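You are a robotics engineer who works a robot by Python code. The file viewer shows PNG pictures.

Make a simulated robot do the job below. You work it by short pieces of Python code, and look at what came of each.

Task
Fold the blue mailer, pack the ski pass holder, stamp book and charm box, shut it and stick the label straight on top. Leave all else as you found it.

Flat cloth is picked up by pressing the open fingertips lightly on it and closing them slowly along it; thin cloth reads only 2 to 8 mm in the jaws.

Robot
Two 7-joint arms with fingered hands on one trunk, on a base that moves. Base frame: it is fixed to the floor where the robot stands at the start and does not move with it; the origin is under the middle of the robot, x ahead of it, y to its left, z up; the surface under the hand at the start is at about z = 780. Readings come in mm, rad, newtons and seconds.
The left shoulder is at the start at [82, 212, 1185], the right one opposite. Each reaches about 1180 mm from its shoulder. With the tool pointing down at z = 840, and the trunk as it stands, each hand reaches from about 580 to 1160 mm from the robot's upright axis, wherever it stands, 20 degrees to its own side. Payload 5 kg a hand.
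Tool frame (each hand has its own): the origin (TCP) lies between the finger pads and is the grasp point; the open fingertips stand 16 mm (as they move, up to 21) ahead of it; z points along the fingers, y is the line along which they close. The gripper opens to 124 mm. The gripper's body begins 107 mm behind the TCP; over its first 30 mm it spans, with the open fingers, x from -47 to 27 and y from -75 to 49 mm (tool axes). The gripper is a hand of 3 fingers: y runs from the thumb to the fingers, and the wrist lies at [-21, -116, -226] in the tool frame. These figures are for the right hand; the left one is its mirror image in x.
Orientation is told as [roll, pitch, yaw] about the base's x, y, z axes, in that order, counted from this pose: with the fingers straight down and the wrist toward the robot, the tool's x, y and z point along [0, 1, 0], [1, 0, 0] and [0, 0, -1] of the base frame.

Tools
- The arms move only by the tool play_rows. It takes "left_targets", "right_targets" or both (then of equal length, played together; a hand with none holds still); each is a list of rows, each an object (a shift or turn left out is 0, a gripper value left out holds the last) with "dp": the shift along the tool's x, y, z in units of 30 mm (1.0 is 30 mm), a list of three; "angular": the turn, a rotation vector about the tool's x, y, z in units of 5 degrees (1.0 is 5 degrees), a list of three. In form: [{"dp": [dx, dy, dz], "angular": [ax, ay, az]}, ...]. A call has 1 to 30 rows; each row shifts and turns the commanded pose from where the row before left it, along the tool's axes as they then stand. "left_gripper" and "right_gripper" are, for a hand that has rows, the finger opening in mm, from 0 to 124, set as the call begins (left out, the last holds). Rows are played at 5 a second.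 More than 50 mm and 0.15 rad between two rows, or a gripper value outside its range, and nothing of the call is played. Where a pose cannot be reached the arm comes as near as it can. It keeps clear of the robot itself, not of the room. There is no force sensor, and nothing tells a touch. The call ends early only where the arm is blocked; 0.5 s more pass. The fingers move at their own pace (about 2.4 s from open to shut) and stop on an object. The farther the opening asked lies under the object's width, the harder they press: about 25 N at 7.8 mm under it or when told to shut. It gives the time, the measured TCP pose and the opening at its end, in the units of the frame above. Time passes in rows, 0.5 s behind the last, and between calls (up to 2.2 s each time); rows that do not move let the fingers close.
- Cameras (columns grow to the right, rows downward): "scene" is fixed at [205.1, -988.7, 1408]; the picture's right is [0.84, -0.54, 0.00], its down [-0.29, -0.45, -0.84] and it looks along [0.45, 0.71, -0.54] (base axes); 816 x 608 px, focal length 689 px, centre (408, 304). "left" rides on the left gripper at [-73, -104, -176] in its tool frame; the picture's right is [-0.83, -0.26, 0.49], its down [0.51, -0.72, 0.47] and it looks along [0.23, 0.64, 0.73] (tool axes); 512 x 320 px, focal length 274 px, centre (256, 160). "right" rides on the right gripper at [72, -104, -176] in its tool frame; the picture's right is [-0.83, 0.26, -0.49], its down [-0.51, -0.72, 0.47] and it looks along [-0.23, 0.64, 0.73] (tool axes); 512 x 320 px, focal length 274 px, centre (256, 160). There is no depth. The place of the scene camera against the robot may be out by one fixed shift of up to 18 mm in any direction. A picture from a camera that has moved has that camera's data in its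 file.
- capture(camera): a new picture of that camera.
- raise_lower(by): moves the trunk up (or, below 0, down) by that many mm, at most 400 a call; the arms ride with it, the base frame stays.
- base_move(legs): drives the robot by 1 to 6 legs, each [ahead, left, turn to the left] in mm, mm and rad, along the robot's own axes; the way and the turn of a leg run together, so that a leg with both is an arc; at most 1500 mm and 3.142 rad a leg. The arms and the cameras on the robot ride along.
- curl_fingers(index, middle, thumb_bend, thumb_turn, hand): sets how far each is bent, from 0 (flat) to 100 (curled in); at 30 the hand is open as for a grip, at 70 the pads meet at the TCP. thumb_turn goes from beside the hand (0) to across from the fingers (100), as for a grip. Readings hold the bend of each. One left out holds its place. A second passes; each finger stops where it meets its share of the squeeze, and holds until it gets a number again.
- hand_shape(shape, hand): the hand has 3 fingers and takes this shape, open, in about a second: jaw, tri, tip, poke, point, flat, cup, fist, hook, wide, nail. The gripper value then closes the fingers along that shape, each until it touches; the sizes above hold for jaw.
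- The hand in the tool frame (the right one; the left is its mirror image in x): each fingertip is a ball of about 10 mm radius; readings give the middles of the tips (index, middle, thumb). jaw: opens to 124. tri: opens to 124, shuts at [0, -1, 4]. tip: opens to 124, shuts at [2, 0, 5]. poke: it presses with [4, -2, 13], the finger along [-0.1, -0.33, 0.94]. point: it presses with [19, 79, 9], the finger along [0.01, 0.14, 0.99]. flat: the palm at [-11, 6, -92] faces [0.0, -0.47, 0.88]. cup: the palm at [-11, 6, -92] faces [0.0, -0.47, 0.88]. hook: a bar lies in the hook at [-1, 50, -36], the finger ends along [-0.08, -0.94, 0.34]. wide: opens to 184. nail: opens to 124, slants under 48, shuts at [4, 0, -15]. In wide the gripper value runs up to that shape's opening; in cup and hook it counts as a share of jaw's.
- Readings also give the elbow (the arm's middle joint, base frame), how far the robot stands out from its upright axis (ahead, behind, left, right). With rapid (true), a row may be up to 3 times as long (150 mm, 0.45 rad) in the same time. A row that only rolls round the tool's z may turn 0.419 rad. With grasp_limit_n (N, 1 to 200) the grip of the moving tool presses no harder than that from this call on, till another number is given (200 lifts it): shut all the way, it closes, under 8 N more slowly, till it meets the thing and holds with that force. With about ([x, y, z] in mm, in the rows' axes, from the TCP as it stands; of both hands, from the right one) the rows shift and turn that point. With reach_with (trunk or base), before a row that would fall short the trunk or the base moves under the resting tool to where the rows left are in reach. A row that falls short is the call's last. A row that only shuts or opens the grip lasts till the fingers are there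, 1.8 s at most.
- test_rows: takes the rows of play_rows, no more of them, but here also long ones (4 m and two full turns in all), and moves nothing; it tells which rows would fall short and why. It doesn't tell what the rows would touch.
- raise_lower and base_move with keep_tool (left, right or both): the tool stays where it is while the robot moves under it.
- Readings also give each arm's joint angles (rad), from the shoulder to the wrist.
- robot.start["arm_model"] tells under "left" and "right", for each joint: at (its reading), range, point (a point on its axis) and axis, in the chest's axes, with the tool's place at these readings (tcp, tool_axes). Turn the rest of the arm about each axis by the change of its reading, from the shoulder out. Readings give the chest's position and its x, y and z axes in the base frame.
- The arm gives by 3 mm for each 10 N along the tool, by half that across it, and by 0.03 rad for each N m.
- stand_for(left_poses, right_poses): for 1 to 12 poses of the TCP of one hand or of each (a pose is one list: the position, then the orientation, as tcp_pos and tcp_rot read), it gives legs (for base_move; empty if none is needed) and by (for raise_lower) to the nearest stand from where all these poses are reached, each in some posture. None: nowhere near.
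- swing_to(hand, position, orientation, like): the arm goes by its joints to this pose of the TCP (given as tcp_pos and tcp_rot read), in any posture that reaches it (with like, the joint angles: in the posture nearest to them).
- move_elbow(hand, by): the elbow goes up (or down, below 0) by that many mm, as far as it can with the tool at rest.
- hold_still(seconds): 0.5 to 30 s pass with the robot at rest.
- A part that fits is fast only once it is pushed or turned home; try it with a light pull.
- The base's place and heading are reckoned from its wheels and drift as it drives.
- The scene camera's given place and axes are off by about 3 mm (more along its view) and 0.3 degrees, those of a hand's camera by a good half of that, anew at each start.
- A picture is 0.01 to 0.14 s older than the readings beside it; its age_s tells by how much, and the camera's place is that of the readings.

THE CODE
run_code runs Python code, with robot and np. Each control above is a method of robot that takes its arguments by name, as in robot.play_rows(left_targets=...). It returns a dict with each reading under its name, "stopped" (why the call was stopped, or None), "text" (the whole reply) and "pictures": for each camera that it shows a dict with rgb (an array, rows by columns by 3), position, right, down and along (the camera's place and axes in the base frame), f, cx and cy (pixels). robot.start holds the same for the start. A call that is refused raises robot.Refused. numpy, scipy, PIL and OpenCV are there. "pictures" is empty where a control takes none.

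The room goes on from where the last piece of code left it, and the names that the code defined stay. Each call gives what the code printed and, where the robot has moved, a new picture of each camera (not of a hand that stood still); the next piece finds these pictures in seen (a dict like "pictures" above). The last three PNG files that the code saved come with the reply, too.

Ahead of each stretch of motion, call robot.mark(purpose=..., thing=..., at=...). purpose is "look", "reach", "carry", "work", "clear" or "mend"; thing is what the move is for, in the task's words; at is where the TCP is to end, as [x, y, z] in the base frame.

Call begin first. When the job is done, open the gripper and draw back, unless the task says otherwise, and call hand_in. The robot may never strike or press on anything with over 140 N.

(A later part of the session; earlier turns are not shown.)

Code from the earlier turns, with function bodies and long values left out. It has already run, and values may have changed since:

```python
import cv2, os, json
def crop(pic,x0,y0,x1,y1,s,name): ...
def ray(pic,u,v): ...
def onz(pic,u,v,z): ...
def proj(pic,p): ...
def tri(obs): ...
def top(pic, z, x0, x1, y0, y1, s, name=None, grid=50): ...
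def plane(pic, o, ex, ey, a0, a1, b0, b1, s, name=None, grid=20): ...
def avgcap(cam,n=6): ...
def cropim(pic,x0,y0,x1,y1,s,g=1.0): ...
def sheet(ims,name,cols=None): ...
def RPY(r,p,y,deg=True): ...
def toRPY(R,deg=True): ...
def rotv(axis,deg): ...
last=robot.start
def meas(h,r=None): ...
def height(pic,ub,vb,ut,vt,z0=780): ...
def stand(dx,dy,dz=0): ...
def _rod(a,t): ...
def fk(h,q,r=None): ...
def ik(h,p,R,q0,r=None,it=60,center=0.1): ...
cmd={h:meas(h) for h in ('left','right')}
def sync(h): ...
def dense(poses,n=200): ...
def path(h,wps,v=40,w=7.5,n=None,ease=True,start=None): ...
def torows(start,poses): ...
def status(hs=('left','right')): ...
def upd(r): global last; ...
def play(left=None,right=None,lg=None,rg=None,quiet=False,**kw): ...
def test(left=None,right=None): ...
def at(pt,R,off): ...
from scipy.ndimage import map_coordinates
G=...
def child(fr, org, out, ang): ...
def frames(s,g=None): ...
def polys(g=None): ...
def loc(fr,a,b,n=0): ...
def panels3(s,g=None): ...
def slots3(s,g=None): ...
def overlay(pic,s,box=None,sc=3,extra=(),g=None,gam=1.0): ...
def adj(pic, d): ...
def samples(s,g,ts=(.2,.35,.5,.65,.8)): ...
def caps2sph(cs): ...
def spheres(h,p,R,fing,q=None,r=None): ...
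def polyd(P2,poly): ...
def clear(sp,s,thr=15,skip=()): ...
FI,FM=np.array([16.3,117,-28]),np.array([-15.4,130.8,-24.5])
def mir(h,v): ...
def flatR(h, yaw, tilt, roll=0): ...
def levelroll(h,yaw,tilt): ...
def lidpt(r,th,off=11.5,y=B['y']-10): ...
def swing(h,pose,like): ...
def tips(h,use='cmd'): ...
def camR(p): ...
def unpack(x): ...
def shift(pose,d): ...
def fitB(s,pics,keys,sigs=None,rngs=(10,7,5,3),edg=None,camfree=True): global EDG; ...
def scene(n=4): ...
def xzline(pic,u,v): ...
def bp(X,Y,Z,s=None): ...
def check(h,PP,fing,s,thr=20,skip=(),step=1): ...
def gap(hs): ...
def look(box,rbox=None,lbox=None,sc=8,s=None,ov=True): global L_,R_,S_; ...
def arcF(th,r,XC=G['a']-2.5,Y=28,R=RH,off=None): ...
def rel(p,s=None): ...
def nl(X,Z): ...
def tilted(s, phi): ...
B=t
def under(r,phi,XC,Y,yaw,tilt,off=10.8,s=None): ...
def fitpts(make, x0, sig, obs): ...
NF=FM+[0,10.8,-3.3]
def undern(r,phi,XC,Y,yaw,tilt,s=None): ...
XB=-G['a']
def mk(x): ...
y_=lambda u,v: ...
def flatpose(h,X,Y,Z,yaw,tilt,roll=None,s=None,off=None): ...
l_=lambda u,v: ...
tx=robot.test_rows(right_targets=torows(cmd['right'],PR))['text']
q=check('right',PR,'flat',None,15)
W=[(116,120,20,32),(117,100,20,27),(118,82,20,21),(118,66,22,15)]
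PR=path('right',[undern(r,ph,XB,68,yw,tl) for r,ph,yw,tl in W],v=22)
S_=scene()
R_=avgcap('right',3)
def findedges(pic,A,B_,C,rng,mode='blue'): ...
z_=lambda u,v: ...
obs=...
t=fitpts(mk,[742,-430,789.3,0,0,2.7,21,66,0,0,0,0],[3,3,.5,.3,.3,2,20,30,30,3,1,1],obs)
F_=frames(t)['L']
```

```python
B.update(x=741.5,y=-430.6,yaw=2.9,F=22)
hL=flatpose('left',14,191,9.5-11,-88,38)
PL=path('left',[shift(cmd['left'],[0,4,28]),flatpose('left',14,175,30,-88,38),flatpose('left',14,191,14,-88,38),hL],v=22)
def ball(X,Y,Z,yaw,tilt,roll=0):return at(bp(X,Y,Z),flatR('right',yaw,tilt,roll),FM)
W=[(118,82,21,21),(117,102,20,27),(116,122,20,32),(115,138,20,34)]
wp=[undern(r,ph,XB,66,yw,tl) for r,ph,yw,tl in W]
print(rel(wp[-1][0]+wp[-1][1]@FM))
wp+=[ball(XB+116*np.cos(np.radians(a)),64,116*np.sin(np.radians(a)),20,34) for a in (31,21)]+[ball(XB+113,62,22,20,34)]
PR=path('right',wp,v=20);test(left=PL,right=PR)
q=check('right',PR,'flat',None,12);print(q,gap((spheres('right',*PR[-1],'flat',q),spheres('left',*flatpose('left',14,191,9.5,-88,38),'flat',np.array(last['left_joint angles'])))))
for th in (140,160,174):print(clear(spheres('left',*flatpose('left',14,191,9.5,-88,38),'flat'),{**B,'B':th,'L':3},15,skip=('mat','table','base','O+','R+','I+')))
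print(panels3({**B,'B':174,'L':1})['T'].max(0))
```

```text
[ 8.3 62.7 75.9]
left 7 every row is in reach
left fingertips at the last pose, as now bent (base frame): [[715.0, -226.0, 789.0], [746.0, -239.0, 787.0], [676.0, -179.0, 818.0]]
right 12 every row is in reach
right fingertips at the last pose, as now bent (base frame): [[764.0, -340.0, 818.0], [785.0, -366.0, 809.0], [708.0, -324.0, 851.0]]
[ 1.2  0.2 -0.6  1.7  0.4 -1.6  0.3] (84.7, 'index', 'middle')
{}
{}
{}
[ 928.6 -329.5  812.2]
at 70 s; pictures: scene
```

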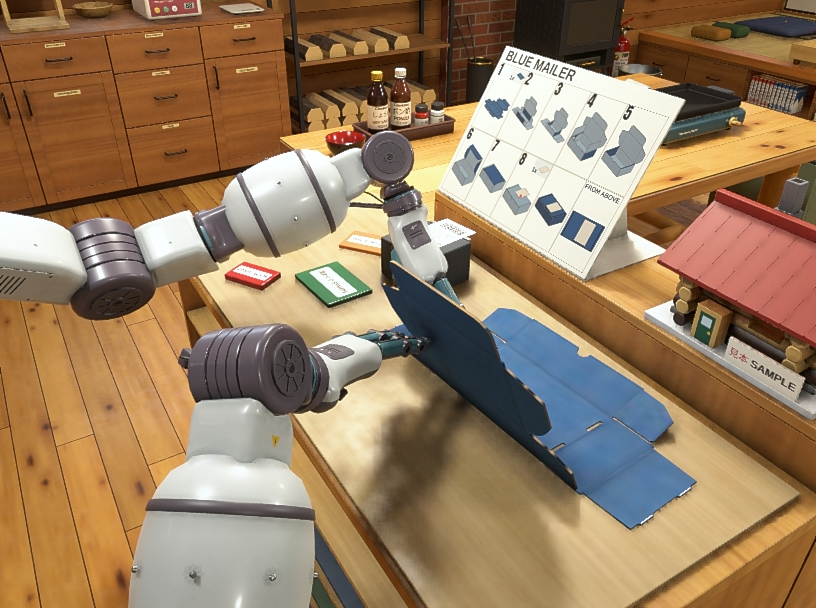

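```python
wp=[undern(r,ph,XB,66,yw,tl) for r,ph,yw,tl in W]+[ball(XB+r*np.cos(np.radians(a)),62,r*np.sin(np.radians(a)),20,34) for r,a in ((104,33),(103,22))]+[ball(XB+100,62,20.5,20,34)]
robot.mark(purpose='reach',thing='blue mailer side wall',at=hL[0].tolist())
play(left=PL,quiet=True)
PR=path('right',wp,v=20)
robot.mark(purpose='work',thing='blue mailer back wall',at=PR[-1][0].tolist())
play(right=PR);status(['left'])
S_=scene();L_=avgcap('left',3)
overlay(S_,{**B,'B':173,'L':2},(340,240,780,560),3,[(t_,9) for h in('left','right') for t_ in tips(h,'meas')]).save('a.png');overlay(L_,{**B,'B':173,'L':2},(40,0,400,280),3.2).save('b.png')
```

```text
right tcp [ 644.8 -397.3  808.2] rpy [-0.2  2.1 20.3] | off cmd [2.  0.5 9.1] [ 1.1 -3.7  0.4] | open 0.3 flat [0.0, 0.0, 70.0, 0.0]
   tips [[17.0, 120.4, -33.2], [-14.9, 134.6, -29.6], [51.1, 68.6, -57.7]] -> [[752.8, -339.0, 836.9], [777.1, -364.0, 832.9], [693.2, -324.6, 863.1]] q [1.197, 0.251, -0.586, 1.731, 0.417, -1.539, 0.314] elbow [245.4, -699.9, 831.5]
left tcp [ 737.7 -106.5  790.9] rpy [ 11.5   8.6 -91.3] | off cmd [-1.4 -1.1  5.5] [-2.  -0.5  0.2] | open 0.0 flat [0.0, 0.0, 70.0, 0.0]
   tips [[-15.3, 119.7, -29.6], [15.9, 130.9, -25.0], [-51.0, 68.7, -57.3]] -> [[714.0, -228.2, 798.7], [745.2, -240.3, 798.7], [674.6, -179.9, 826.1]] q [1.403, 0.449, -0.4, 1.145, 1.093, -1.62, -1.44] elbow [292.1, 18.5, 927.5]
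at 75 s; pictures: scene, right, left, a.png, b.png
```

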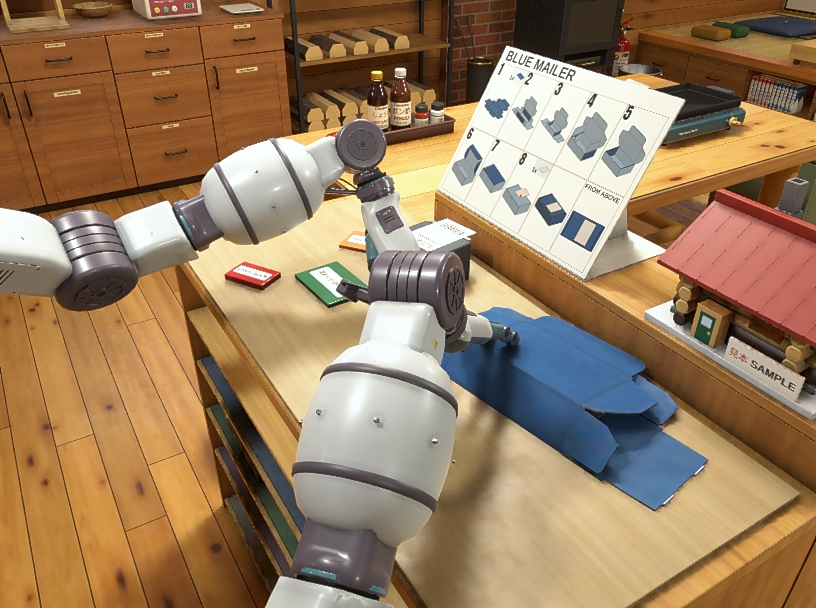

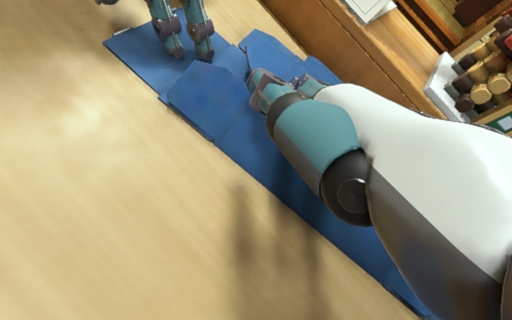

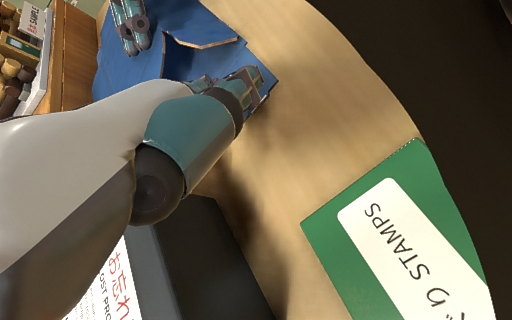

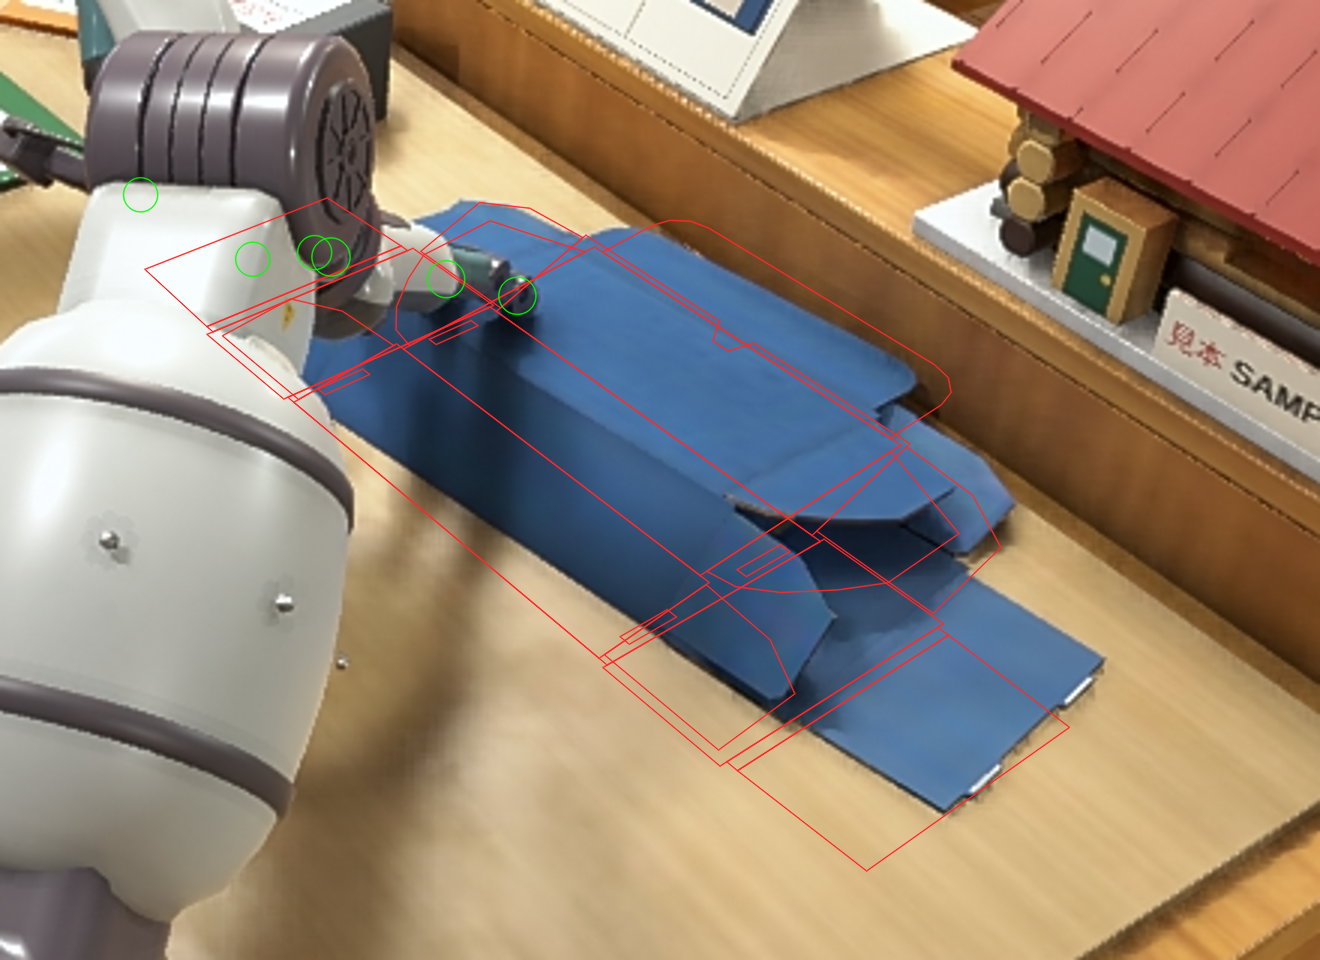

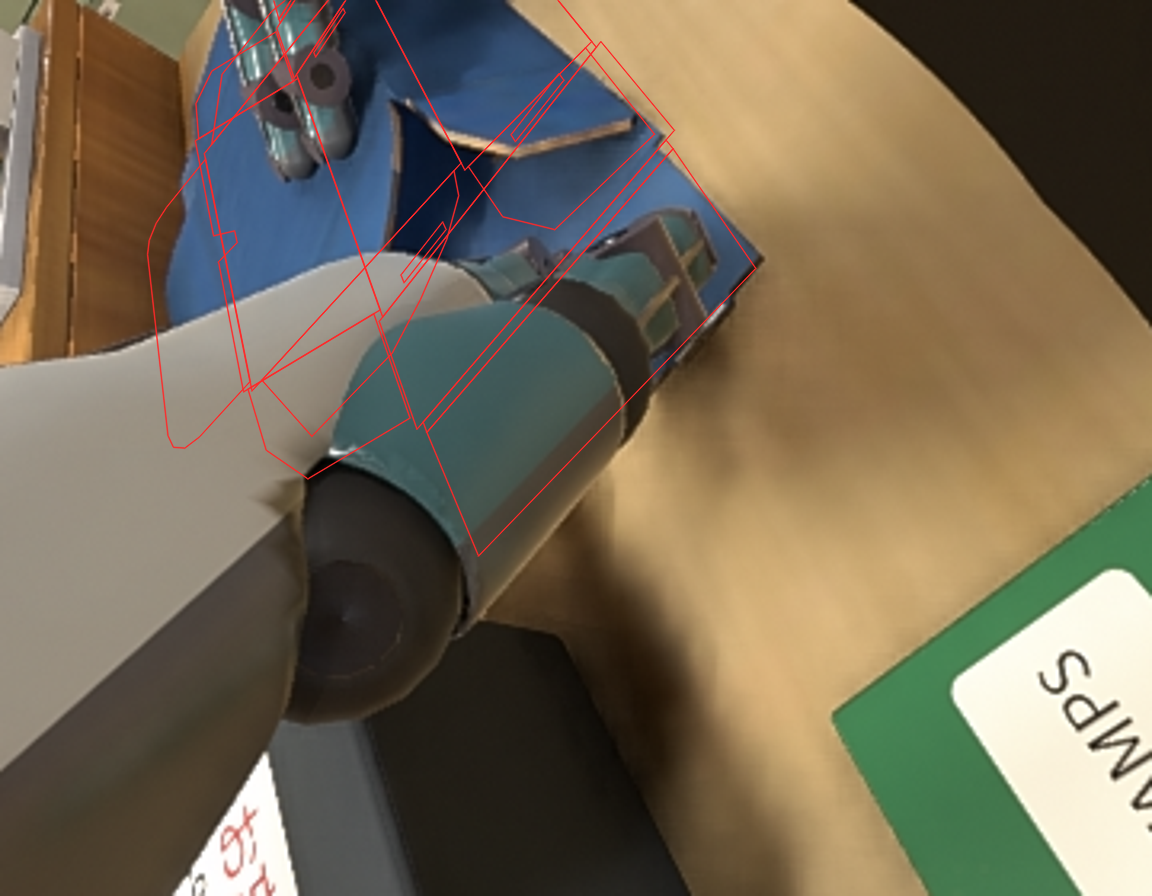

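```python
z_=lambda u,v:(340+u/3,240+v/3);l_=lambda u,v:(40+u/3.2,v/3.2)
obs=[(S_,'I-',G['hi'],G['si1'],*z_(1104,659)),(S_,'I-',G['hi'],-G['si1'],*z_(944,809)),(S_,'FE-',G['el'],G['e3'],*z_(1014,506)),(S_,'W-',G['wl'],G['w1'],*z_(900,521)),(S_,'W-',G['wl'],G['w2'],*z_(953,490)),(S_,'BE-',G['el'],G['e3'],*z_(836,617)),(S_,'BE-',G['e2l'],G['e2'],*z_(802,558)),(S_,'L',0,-G['lw'],*z_(728,497)),(L_,'I+',G['hi'],-G['si1'],*l_(762,257)),(L_,'BE+',G['el'],G['e3'],*l_(515,156)),(L_,'L',0,G['lw'],*l_(396,108))]
t=fitpts(mk,[770,-430,789.3,0,0,12,20,135,55,0,0,0],[30,30,1,.5,.5,20,20,30,30,3,1,1],obs)
overlay(S_,t,(340,240,780,560),3).save('a.png')
print(rel(tips('left','meas'),t),rel(tips('right','meas'),t));print(panels3(t)['T'].round(),panels3(t)['FE-'].round())
```

```text
x [ 761.  -422.2  788.9    0.2    0.     8.7   10.8  139.8   51.7   -0.     0.3    0.9] res [[-0.1, -0.3], [-1.8, 0.6], [0.1, -0.0], [0.5, -0.2], [0.8, 0.5], [0.7, 0.1], [0.7, -0.5], [-1.1, -0.5], [0.6, -0.4], [0.1, 6.4], [-0.7, -1.0]]
[[-17.2 198.9   9. ]
 [ 11.9 182.3   9.1]
 [-48.8 252.7  36.3]] [[  4.5  83.7  47.6]
 [ 24.7  55.2  43.7]
 [-52.3 107.   73.8]]
[[ 884. -497.  805.]
 [ 919. -492.  797.]
 [ 929. -488.  795.]
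 [ 935. -479.  794.]
 [ 936. -469.  793.]
 [ 914. -326.  794.]
 [ 910. -316.  794.]
 [ 901. -310.  796.]
 [ 891. -308.  798.]
 [ 856. -314.  805.]] [[ 844. -515.  789.]
 [ 854. -578.  789.]
 [ 896. -571.  797.]
 [ 906. -544.  800.]
 [ 902. -506.  800.]]
at 75 s; pictures: a.png
```

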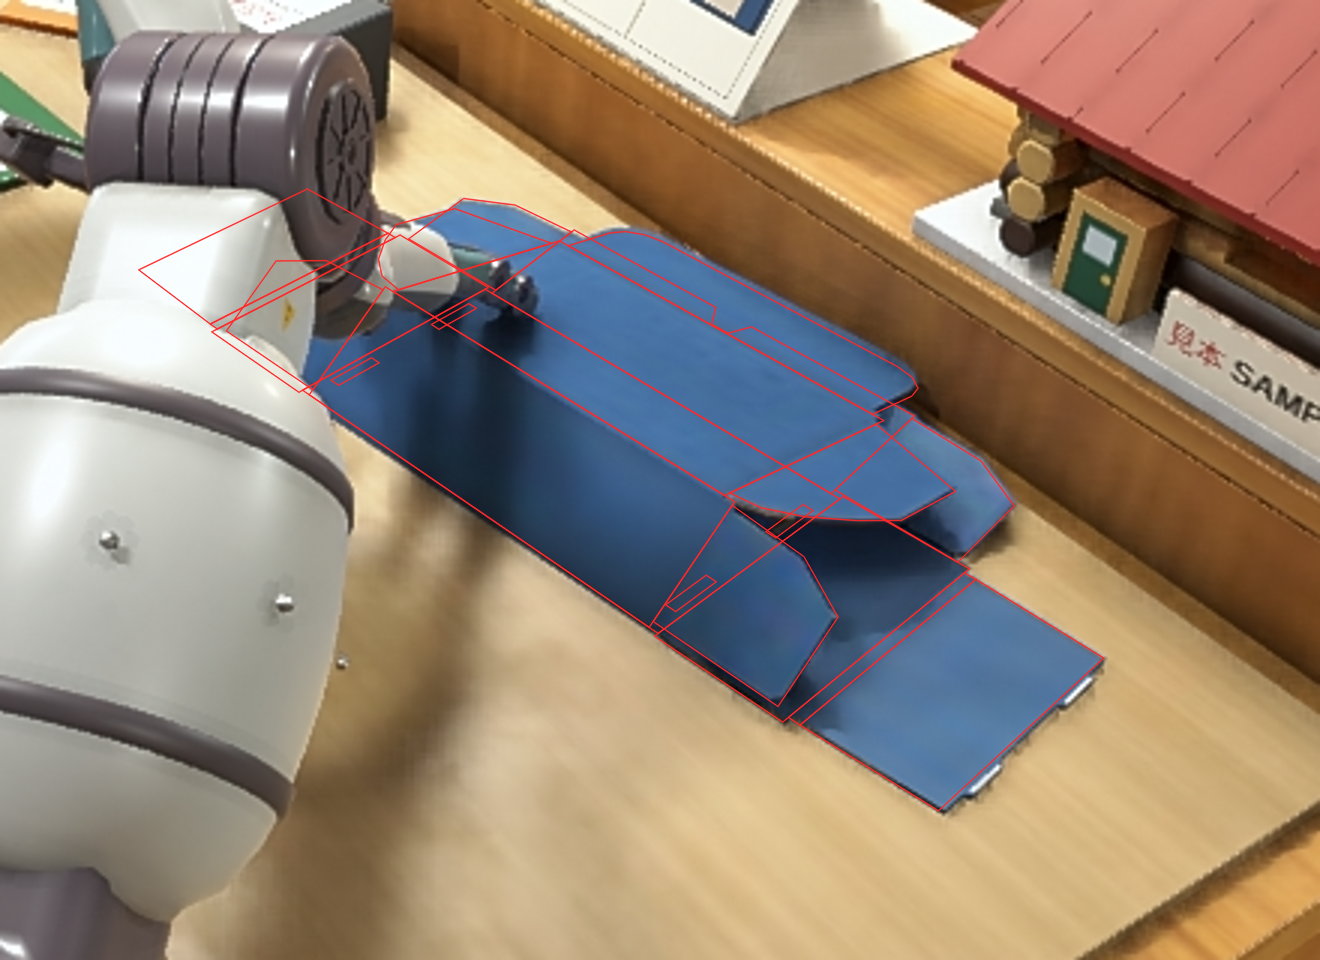

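```python
B.update(x=760.5,y=-422.3,yaw=8.7,F=20)
p,R=cmd['right'];e1=shift(cmd['right'],[0,0,24])
play(right=path('right',[e1],v=12),quiet=True)
upd(robot.hold_still(seconds=6));status(['right'])
wp=[ball(XB+r*np.cos(np.radians(a)),55,r*np.sin(np.radians(a)),20,tl) for r,a,tl in ((102,42,34),(106,62,32),(109,85,26),(111,108,19),(112,128,13))]
PR=path('right',wp,v=24);test(right=PR)
robot.mark(purpose='clear',thing='blue mailer back wall',at=PR[-1][0].tolist())
play(right=PR)
S_=scene();L_=avgcap('left',3);R_=avgcap('right',3)
overlay(S_,{**B,'B':67,'L':15},(340,200,760,560),3,[(t_,9) for h in('left','right') for t_ in tips(h,'meas')]).save('a.png')
```

```text
right tcp [ 644.3 -397.7  823.9] rpy [-0.2  4.8 19.8] | off cmd [1.5 0.1 0.8] [ 0.2 -1.2 -0.2] | open 0.3 flat [0.0, 0.0, 70.0, 0.0]
   tips [[16.6, 119.6, -29.7], [-15.1, 131.1, -24.3], [51.1, 68.6, -57.7]] -> [[753.1, -340.7, 843.4], [774.2, -366.8, 837.2], [695.8, -324.6, 875.5]] q [1.236, 0.237, -0.583, 1.716, 0.438, -1.614, 0.319] elbow [258.3, -689.7, 845.0]
right 9 every row is in reach
right fingertips at the last pose, as now bent (base frame): [[596.0, -363.0, 879.0], [619.0, -388.0, 877.0], [531.0, -349.0, 893.0]]
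right tcp [ 500.8 -416.4  819.9] rpy [  0.1 -15.1  19.9] | off cmd [-0.4 -1.5 -0.1] [ 0.1 -0.1 -0.1] | open 0.3 flat [0.0, 0.0, 70.0, 0.0]
   tips [[16.6, 119.6, -29.7], [-15.1, 131.1, -24.3], [51.1, 68.6, -57.7]] -> [[596.5, -364.2, 879.8], [619.0, -389.8, 877.5], [531.6, -351.1, 893.6]] q [0.853, 0.417, -0.569, 2.253, 0.215, -1.391, 0.452] elbow [100.4, -774.7, 770.9]
at 85 s; pictures: scene, right, left, a.png
```

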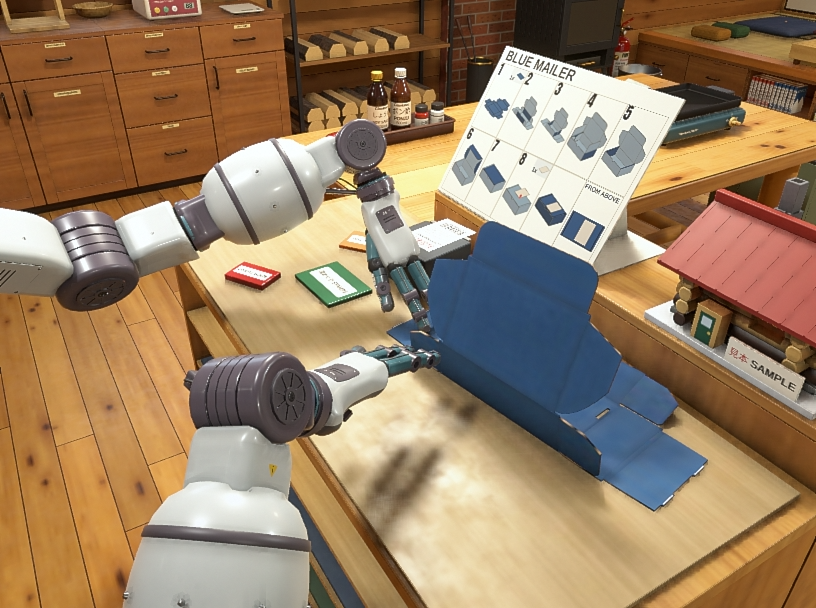

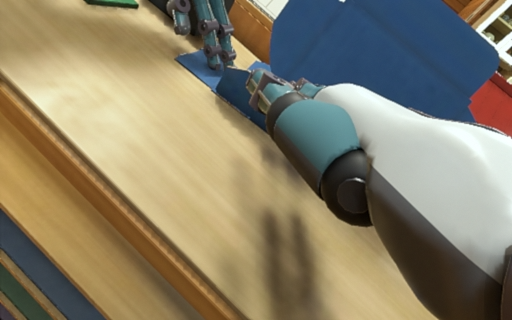

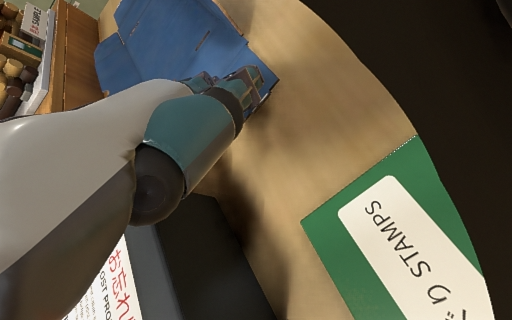

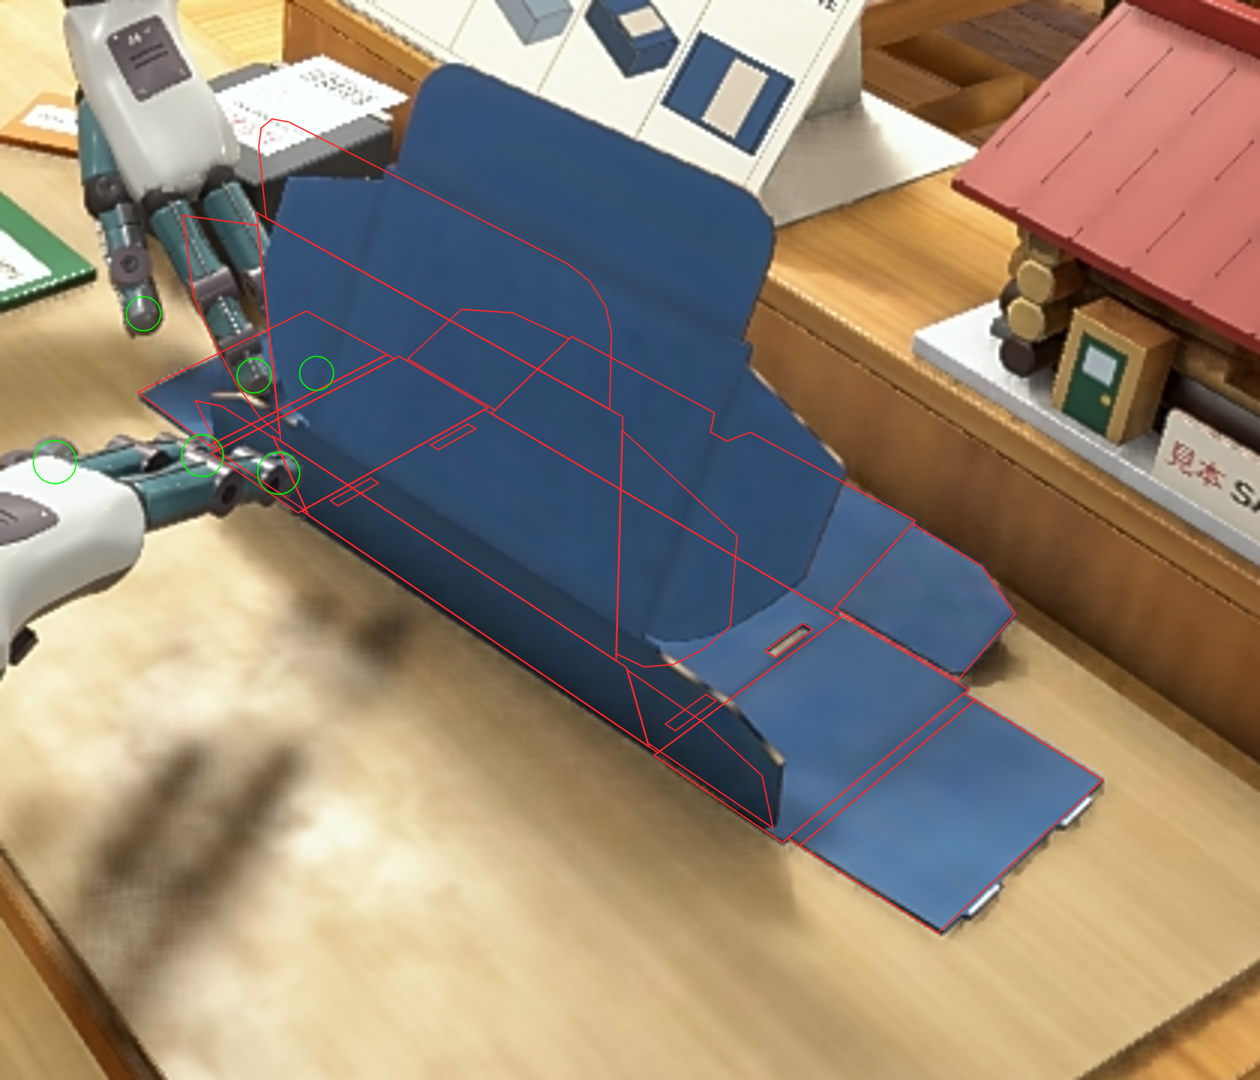

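```python
z_=lambda u,v:(340+u/3,200+v/3)
obs=[(S_,'W+',G['wl'],G['w2'],*z_(287,178)),(S_,'W-',G['wl'],G['w1'],*z_(806,579)),(S_,'W-',G['wl'],G['w2'],*z_(846,467)),(S_,'BE-',G['el'],G['e3'],*z_(784,762)),(S_,'L',G['ld'],-G['lw'],*z_(752,344)),(S_,'BE-',G['e2l'],G['e2'],*z_(735,704)),(S_,'BE+',G['el'],G['e3'],*z_(215,392)),(S_,'I-',G['hi'],G['si1'],*z_(1103,781)),(S_,'I-',G['hi'],-G['si1'],*z_(940,932)),(S_,'FE-',G['el'],G['e3'],*z_(1015,614)),(S_,'I+',G['hi'],-G['si1'],*z_(139,393))]
t=fitpts(mk,[760.5,-422.3,789.3,0,0,8.7,20,80,25,0,0,0],[3,3,.5,.3,.3,2,20,30,30,3,1,1],obs)
t,ps=fitB(t,[S_,L_,R_],['x','y','yaw','F','B','L','T'],rngs=(5,4,3))
overlay(S_,t,(340,200,760,560),3).save('a.png');overlay(ps[1],t,(60,0,330,200),4).save('b.png')
```

```text
x [ 759.9 -423.8  789.1    0.    -0.     9.    21.5   81.6   27.7    0.     0.4    0.3] res [[0.3, -1.3], [-0.9, -0.7], [-0.0, 0.6], [0.2, -0.9], [0.2, 1.2], [-0.9, -0.8], [-0.9, -0.7], [0.9, -0.1], [0.7, 1.0], [0.6, 0.0], [-0.7, 0.3]]
fit [71, 35, 46] rms 0.27 {'x': 759.6, 'y': -423.7, 'yaw': 9.2, 'F': 21.6, 'B': 79.6, 'L': 31.5, 'T': -3.1}
at 85 s; pictures: a.png, b.png
```

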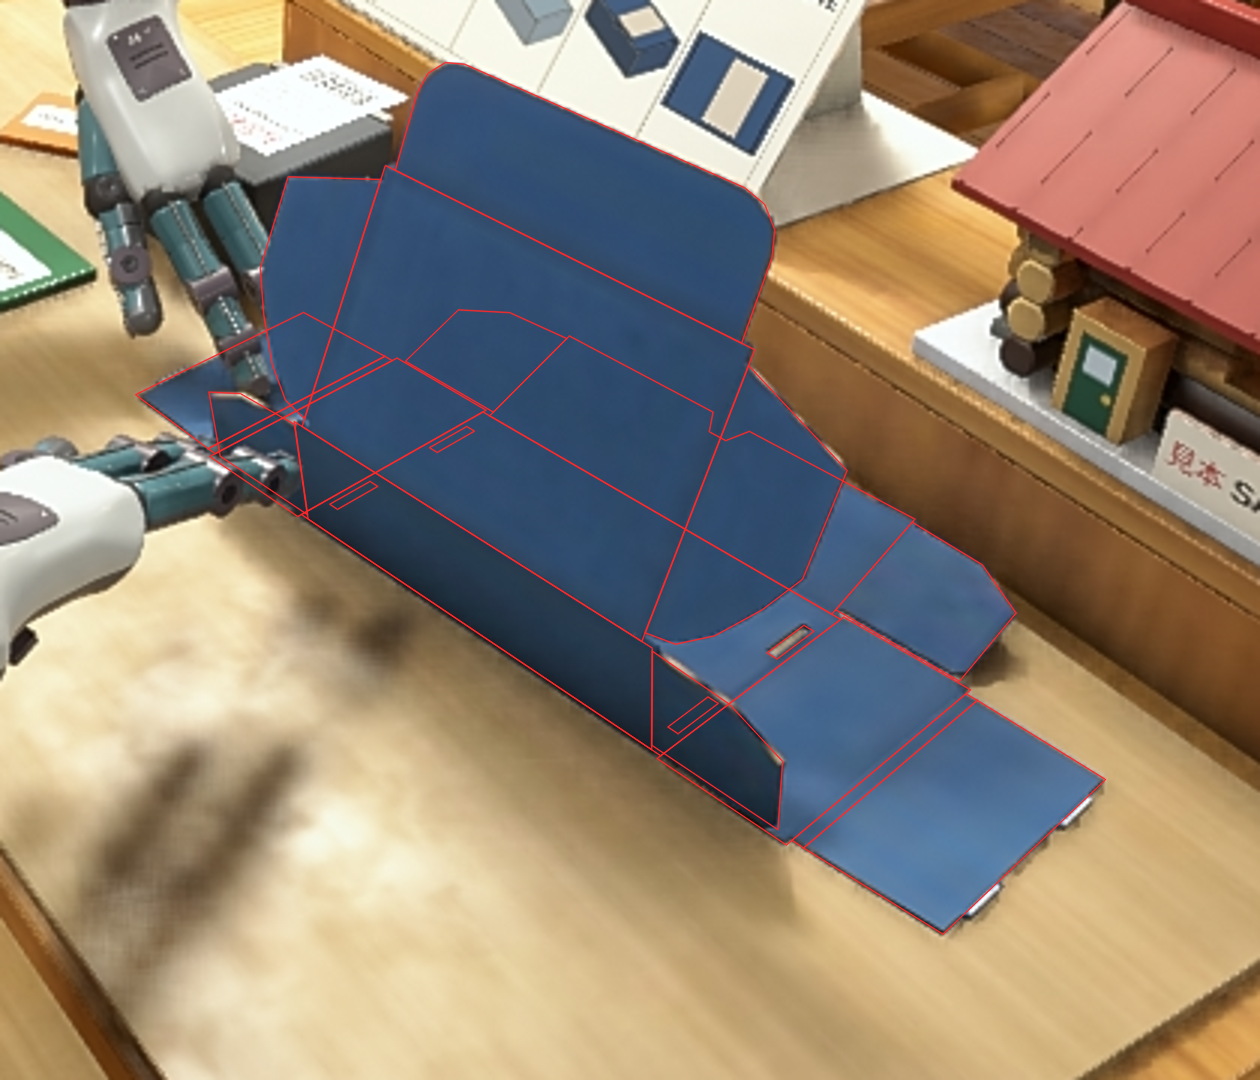

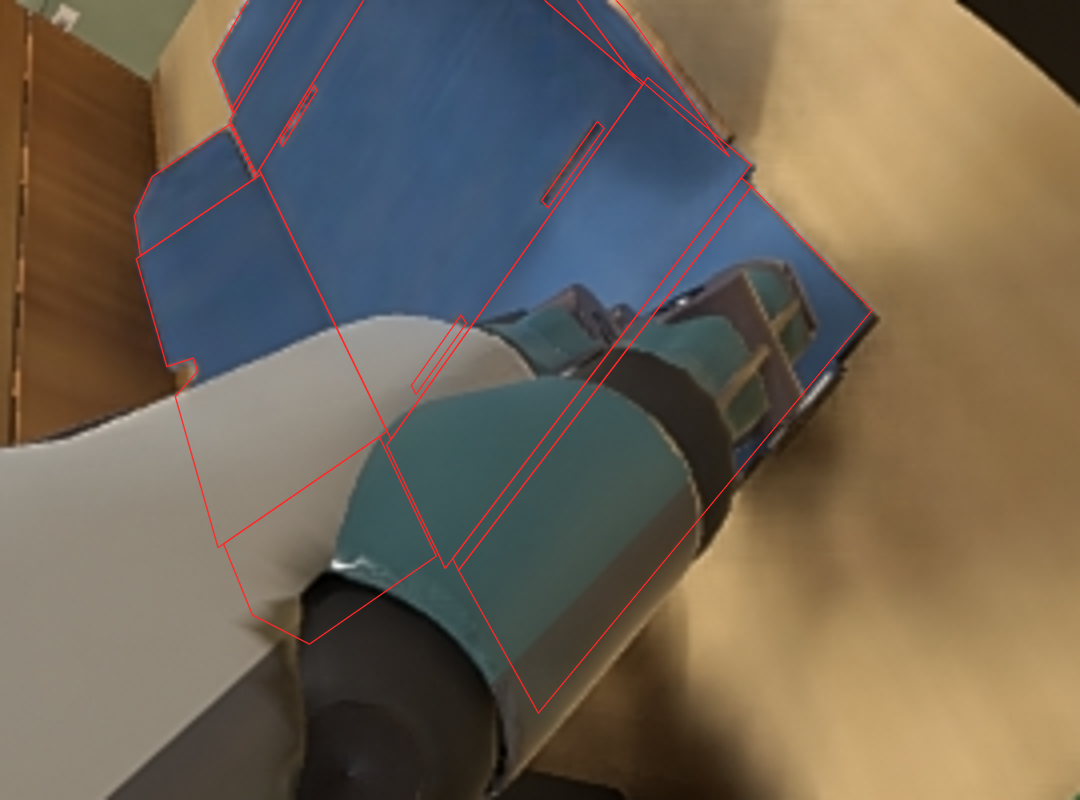

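```python
B.update({k:t[k] for k in ('x','y','yaw','F','B','L','T')});B['T']=-1.5
FT=frames(B)['T'];gp=loc(FT,G['fl']-24,0,-1.1);print(gp,rel(gp),np.degrees(np.arccos(FT[1][2])))
def turnposes(pitch,ctrs,yaws,lift):
    out=[]
    for (cx,cy),yw,dz in zip(ctrs,yaws,lift):
        g_=np.array([cx,cy,B['z']+dz])+rotv([0,0,1],yw)@rel(gp);out.append((g_,RPY(0,pitch,yw)))
    return out
yaws=[B['yaw'],B['yaw'],25,60,100,140,170,180,180];ctrs=[(B['x'],B['y']),(B['x']-8,B['y']-3),(690,-455),(660,-475),(655,-495),(660,-520),(680,-548),(688,-556),(690,-558)];lift=[0,42,48,48,48,48,46,30,0]
for pitch in (20,28):
    q=np.array([1.4,1.2,-1.0,1.6,1.0,-1.4,1.2]);print('pitch',pitch)
    for p,R in turnposes(pitch,ctrs,yaws,lift):
        q,e=ik('right',p,R,q,it=80);print(p,q.round(2).tolist(),round(e,1),fk('right',q)[2][[3,5]].round().tolist())
```

```text
[ 739.2 -427.  1004.4] [-20.6   0.  215.1] 19.642475604660888
pitch 20
[ 739.2 -427.  1004.4] [2.13, 0.39, -1.45, 1.22, 1.36, -1.47, 0.66] 0.0 [[388.0, -751.0, 1199.0], [711.0, -453.0, 1256.0]]
[ 731.2 -430.  1046.4] [2.19, 0.41, -1.45, 1.24, 1.41, -1.5, 0.67] 0.0 [[385.0, -756.0, 1225.0], [703.0, -456.0, 1298.0]]
[ 671.3 -463.7 1052.4] [2.18, 0.55, -1.43, 1.46, 1.48, -1.49, 0.47] 0.0 [[359.0, -818.0, 1221.0], [652.0, -496.0, 1304.0]]
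[ 649.7 -492.9 1052.4] [2.15, 0.6, -1.38, 1.47, 1.63, -1.49, -0.17] 0.0 [[348.0, -839.0, 1209.0], [652.0, -531.0, 1304.0]]
[ 658.6 -515.3 1052.4] [2.17, 0.56, -1.41, 1.35, 1.82, -1.59, -0.93] 0.0 [[356.0, -825.0, 1216.0], [685.0, -543.0, 1304.0]]
[ 675.8 -533.3 1052.4] [2.24, 0.51, -1.53, 1.24, 1.94, -1.74, -1.67] 0.0 [[365.0, -802.0, 1241.0], [714.0, -537.0, 1304.0]]
[ 700.3 -551.6 1050.4] [2.28, 0.47, -1.62, 1.14, 1.93, -1.85, -2.25] 0.0 [[370.0, -783.0, 1259.0], [735.0, -536.0, 1302.0]]
[ 708.6 -556.  1034.4] [2.27, 0.46, -1.65, 1.13, 1.9, -1.86, -2.44] 0.0 [[373.0, -780.0, 1255.0], [740.0, -535.0, 1286.0]]
[ 710.6 -558.  1004.4] [2.24, 0.46, -1.64, 1.14, 1.87, -1.83, -2.45] 0.0 [[374.0, -782.0, 1238.0], [742.0, -537.0, 1256.0]]
pitch 28
[ 739.2 -427.  1004.4] [2.16, 0.32, -1.49, 1.06, 1.48, -1.55, 0.58] 0.0 [[398.0, -717.0, 1211.0], [746.0, -448.0, 1258.0]]
[ 731.2 -430.  1046.4] [2.22, 0.33, -1.5, 1.08, 1.52, -1.58, 0.59] 0.0 [[394.0, -723.0, 1237.0], [738.0, -451.0, 1300.0]]
[ 671.3 -463.7 1052.4] [2.23, 0.48, -1.5, 1.33, 1.58, -1.57, 0.42] 0.0 [[371.0, -788.0, 1240.0], [684.0, -482.0, 1306.0]]
[ 649.7 -492.9 1052.4] [2.22, 0.53, -1.48, 1.39, 1.66, -1.57, -0.18] 0.0 [[362.0, -810.0, 1234.0], [670.0, -500.0, 1306.0]]
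[ 658.6 -515.3 1052.4] [2.23, 0.53, -1.5, 1.36, 1.77, -1.62, -0.89] 0.0 [[362.0, -809.0, 1238.0], [679.0, -508.0, 1306.0]]
[ 675.8 -533.3 1052.4] [2.26, 0.52, -1.56, 1.33, 1.84, -1.7, -1.61] 0.0 [[360.0, -809.0, 1250.0], [687.0, -515.0, 1306.0]]
[ 700.3 -551.6 1050.4] [2.28, 0.52, -1.6, 1.29, 1.83, -1.76, -2.18] 0.0 [[359.0, -808.0, 1258.0], [700.0, -530.0, 1304.0]]
[ 708.6 -556.  1034.4] [2.27, 0.53, -1.61, 1.28, 1.8, -1.76, -2.37] 0.0 [[360.0, -810.0, 1250.0], [705.0, -535.0, 1288.0]]
[ 710.6 -558.  1004.4] [2.23, 0.53, -1.61, 1.29, 1.77, -1.73, -2.38] 0.0 [[361.0, -812.0, 1234.0], [707.0, -537.0, 1258.0]]
at 85 s; pictures: none, as the robot has not moved
```

```python
yaws=[B['yaw'],B['yaw'],-8,-50,-95,-140,-170,-180,-180];ctrs=[(B['x'],B['y']),(B['x']-8,B['y']-3),(690,-450),(655,-470),(650,-490),(655,-515),(666,-545),(670,-556),(670,-558)]
for pitch in (22,30):
    q=np.array([1.4,1.2,-1.0,1.6,1.0,-1.4,1.2]);print('pitch',pitch)
    for p,R in turnposes(pitch,ctrs,yaws,lift):
        q,e=ik('left',p,R,q,it=80);print(p,q.round(2).tolist(),round(e,1),fk('left',q)[2][[3,5]].round().tolist())
```

```text
pitch 22
[ 739.2 -427.  1004.4] [2.17, 0.25, -1.52, 1.13, 1.37, -1.53, 1.04] 0.0 [[406.0, -93.0, 1217.0], [713.0, -410.0, 1257.0]]
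[ 731.2 -430.  1046.4] [2.23, 0.25, -1.52, 1.14, 1.42, -1.56, 1.04] 0.0 [[403.0, -93.0, 1244.0], [705.0, -413.0, 1299.0]]
[ 669.6 -447.1 1052.4] [2.24, 0.31, -1.51, 1.34, 1.46, -1.53, 0.89] 0.0 [[397.0, -64.0, 1246.0], [650.0, -423.0, 1305.0]]
[ 641.7 -454.2 1052.4] [2.19, 0.32, -1.43, 1.36, 1.56, -1.49, 0.18] 0.0 [[399.0, -62.0, 1226.0], [643.0, -423.0, 1305.0]]
[ 651.8 -469.4 1052.4] [2.18, 0.22, -1.41, 1.21, 1.73, -1.55, -0.65] 0.0 [[407.0, -105.0, 1223.0], [675.0, -448.0, 1305.0]]
[ 670.8 -501.7 1052.4] [2.22, 0.08, -1.47, 0.99, 1.87, -1.7, -1.48] 0.0 [[411.0, -176.0, 1240.0], [702.0, -503.0, 1305.0]]
[ 686.3 -541.4 1050.4] [2.24, -0.07, -1.53, 0.8, 1.88, -1.81, -2.05] 0.0 [[405.0, -244.0, 1249.0], [713.0, -559.0, 1303.0]]
[ 690.6 -556.  1034.4] [2.23, -0.11, -1.54, 0.75, 1.85, -1.83, -2.24] 0.0 [[402.0, -265.0, 1242.0], [714.0, -577.0, 1287.0]]
[ 690.6 -558.  1004.4] [2.19, -0.11, -1.55, 0.77, 1.82, -1.8, -2.23] 0.0 [[404.0, -264.0, 1225.0], [714.0, -579.0, 1257.0]]
pitch 30
[ 739.2 -427.  1004.4] [2.18, 0.19, -1.53, 0.97, 1.5, -1.58, 0.93] 0.0 [[410.0, -120.0, 1219.0], [748.0, -404.0, 1258.0]]
[ 731.2 -430.  1046.4] [2.24, 0.19, -1.54, 0.98, 1.54, -1.62, 0.94] 0.0 [[407.0, -120.0, 1246.0], [740.0, -407.0, 1300.0]]
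[ 669.6 -447.1 1052.4] [2.25, 0.25, -1.54, 1.2, 1.59, -1.6, 0.81] 0.0 [[402.0, -91.0, 1253.0], [685.0, -428.0, 1306.0]]
[ 641.7 -454.2 1052.4] [2.24, 0.24, -1.51, 1.24, 1.64, -1.58, 0.14] 0.0 [[404.0, -98.0, 1247.0], [666.0, -450.0, 1306.0]]
[ 651.8 -469.4 1052.4] [2.23, 0.17, -1.5, 1.16, 1.72, -1.6, -0.64] 0.0 [[408.0, -133.0, 1245.0], [672.0, -484.0, 1306.0]]
[ 670.8 -501.7 1052.4] [2.25, 0.08, -1.53, 1.07, 1.79, -1.67, -1.43] 0.0 [[409.0, -176.0, 1252.0], [675.0, -526.0, 1306.0]]
[ 686.3 -541.4 1050.4] [2.26, -0.01, -1.55, 0.97, 1.79, -1.72, -1.96] 0.0 [[407.0, -217.0, 1255.0], [678.0, -565.0, 1304.0]]
[ 690.6 -556.  1034.4] [2.24, -0.04, -1.55, 0.95, 1.77, -1.72, -2.14] 0.0 [[407.0, -229.0, 1247.0], [678.0, -577.0, 1288.0]]
[ 690.6 -558.  1004.4] [2.2, -0.03, -1.56, 0.96, 1.74, -1.7, -2.13] 0.0 [[409.0, -228.0, 1229.0], [678.0, -579.0, 1258.0]]
at 85 s; pictures: none, as the robot has not moved
```

```python
def two(a,b,l1,l2,sg):
    a,b=np.array(a,float),np.array(b,float);d=np.linalg.norm(b-a);u=(b-a)/d
    if d>=l1+l2:return a+u*d*l1/(l1+l2)
    x=(l1*l1-l2*l2+d*d)/(2*d);n=np.array([0,u[2],-u[1]]);n/=np.linalg.norm(n);return a+u*x+sg*n*np.sqrt(max(l1*l1-x*x,0))
def jaw(w,tp=None):
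    tp=np.array(tp if tp is not None else [[8.5,w/2+10,4.5],[-16,w/2+10,5],[0,-w/2-10.5,3]],float);out=[]
    for nm,t_,m,l1,l2 in (('index',tp[0],(16,42,-72),42,25),('middle',tp[1],(-15.5,44,-72),48,27)):
        dip=t_+[0,1,-20];pip=two(m,dip,l1,l2,1);out+=[(nm,m,pip,13,12),(nm,pip,dip,12,12),(nm,dip,t_,11,9.5)]
    ip=tp[2]+[0,1,-24];b=(8,-38,-108);mc=two(b,ip,54,36,-1)
    return out+[('thumb',b,mc,20,16),('thumb',mc,ip,14,12),('thumb',ip,tp[2],12,10)]
RG=RPY(0,24,B['yaw']);grip=(gp,RG);preg=(gp-RG[:,2]*58,RG)
l1=shift(cmd['left'],[-15,25,105])
PL=path('left',[l1],v=40);PR=path('right',[at([370,-560,860],flatR('right',35,10),FM)],v=45,w=6)
test(left=PL,right=PR);check('left',PL,'flat',B,12);check('right',PR,'flat',B,12)
robot.mark(purpose='reach',thing='blue mailer flap',at=gp.tolist())
play(left=PL,right=PR,quiet=True)
upd(robot.hand_shape(shape='jaw',hand='left'));status()
PL=path('left',[(np.array([730,-215,1030.]),RPY(4,17,-48)),(np.array([745,-350,1082.]),RPY(0,22,-8)),preg],v=42);test(left=PL);q=check('left',PL,jaw(124),B,30);print(q,fk('left',q)[2][3])
```

```text
left 4 every row is in reach
left fingertips at the last pose, as now bent (base frame): [[699.0, -201.0, 895.0], [731.0, -213.0, 892.0], [661.0, -154.0, 923.0]]
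right 8 right hand would fall short: row 5, 6, 7, 8 (row 5: joint 4 at its end (1 is at the shoulder); short by 31.0 mm and 0.035 rad; the last pose is in reach with the trunk moved by 50.0 mm; with reach_with the robot looks for a place from which the rows are in reach)
right fingertips at the last pose, as now bent (base frame): [[341.0, -542.0, 861.0], [369.0, -560.0, 859.0], [275.0, -546.0, 872.0]]
0 [ 736.3 -100.8  804.6] 0.0 {('middle', 'R+'): 10.6, ('index', 'I+'): 7.8, ('middle', 'I+'): 7.8, ('index', 'mat'): 9.3, ('middle', 'mat'): 9.3}
3 [ 381.6 -516.   808. ] 11.0 {}
4 [ 348.  -544.6  804.6] 42.7 {}
5 [ 314.3 -573.1  801.2] 67.7 {}
6 [ 280.6 -601.6  797.8] 83.0 {}
7 [ 265.5 -614.4  796.3] 85.8 {}
left tcp [723.3 -83.5 887.9] rpy [ 11.2  10.5 -91.9] | off cmd [-0.8 -3.1 -2.5] [-0.1 -0.2 -0.4] | open 119.3 jaw [30.0, 29.0, 32.0, 88.0]
   tips [[-8.6, 71.0, 4.7], [16.4, 74.8, 4.6], [-11.5, -60.8, 5.7]] -> [[713.5, -151.9, 868.7], [737.8, -157.3, 872.9], [715.2, -22.0, 891.3]] q [1.473, 0.503, -0.382, 1.258, 1.124, -1.768, -1.351] elbow [298.3, 42.8, 955.9]
right tcp [ 371.9 -528.6  803. ] rpy [  0.1 -16.8  28.4] | off cmd [106.4  85.8   6.7] [-0.6  1.1 -6.6] | open 0.3 flat [0.0, 0.0, 70.0, 0.0]
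   tips [[16.6, 119.6, -29.7], [-15.1, 131.1, -24.3], [51.1, 68.6, -57.7]] -> [[457.2, -463.7, 866.0], [483.4, -485.6, 864.1], [390.8, -460.4, 878.1]] q [0.449, 0.805, -0.318, 2.512, 0.442, -1.075, 0.394] elbow [-66.3, -937.0, 843.4]
left 16 every row is in reach
left fingertips at the last pose, as now bent (base frame): [[826.0, -421.0, 1025.0], [825.0, -396.0, 1023.0], [707.0, -443.0, 1078.0]]
10 [ 738.3 -301.9 1073.9] 1.6 {}
11 [ 741.4 -325.5 1079.9] 4.0 {}
12 [ 745.1 -350.3 1082. ] 4.7 {}
13 [ 750.8 -378.7 1076.8] 2.2 {}
[ 1.9 -0.  -0.6  1.   0.5 -2.   0.7] [ 406.8 -210.2 1100.4]
at 88 s; pictures: scene, right, left
```

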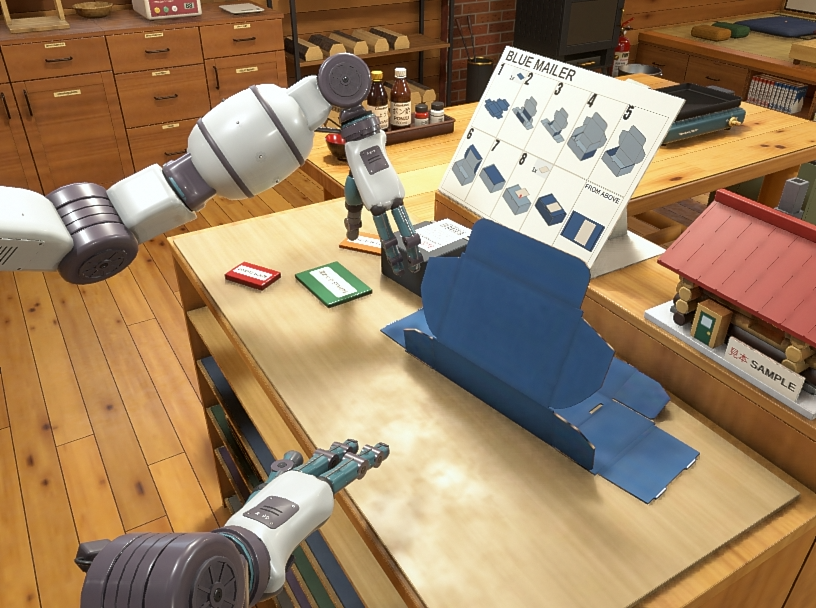

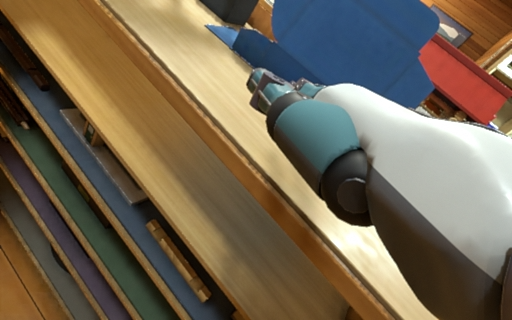

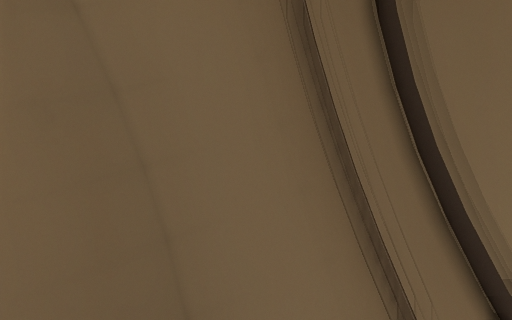

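```python
import re
def cmdtips(h):
    tx=robot.test_rows(**{h+'_targets':[{'dp':[0,0,0],'angular':[0,0,0]}]})['text'];return np.array(json.loads(re.search(r'\[\[.*\]\]',tx).group(0))),tx
print(cmdtips('right'),tips('right','meas'),tips('right'));print(cmdtips('left')[0],tips('left'))
S_=scene();R_=avgcap('right',3)
t,ps=fitB({**B,'y':B['y']+10,'x':B['x']-4},[S_,R_],['x','y','yaw','F','B','L','T'],rngs=(12,9,6,4,3))
overlay(S_,t,(340,200,760,560),3).save('a.png')
```

```text
(array([[ 454., -465.,  869.],
       [ 481., -486.,  867.],
       [ 388., -461.,  882.]]), 'every row is in reach\nright fingertips at the last pose, as now bent (base frame): [[454.0, -465.0, 869.0], [481.0, -486.0, 867.0], [388.0, -461.0, 882.0]]') [[ 457.2 -463.7  866. ]
 [ 483.4 -485.6  864.1]
 [ 390.8 -460.4  878.1]] [[ 341.6 -540.8  861.5]
 [ 370.1 -559.6  859.9]
 [ 275.  -545.3  872.4]]
[[ 714. -148.  871.]
 [ 739. -152.  874.]
 [ 715.  -18.  894.]] [[ 714.6 -148.8  871.2]
 [ 739.  -154.1  875.2]
 [ 715.6  -18.9  893.9]]
fit [66, 49] rms 0.24 {'x': 758.1, 'y': -412.2, 'yaw': 10.1, 'F': 20.6, 'B': 79.4, 'L': 30.8, 'T': -0.2}
at 88 s; pictures: scene, a.png
```

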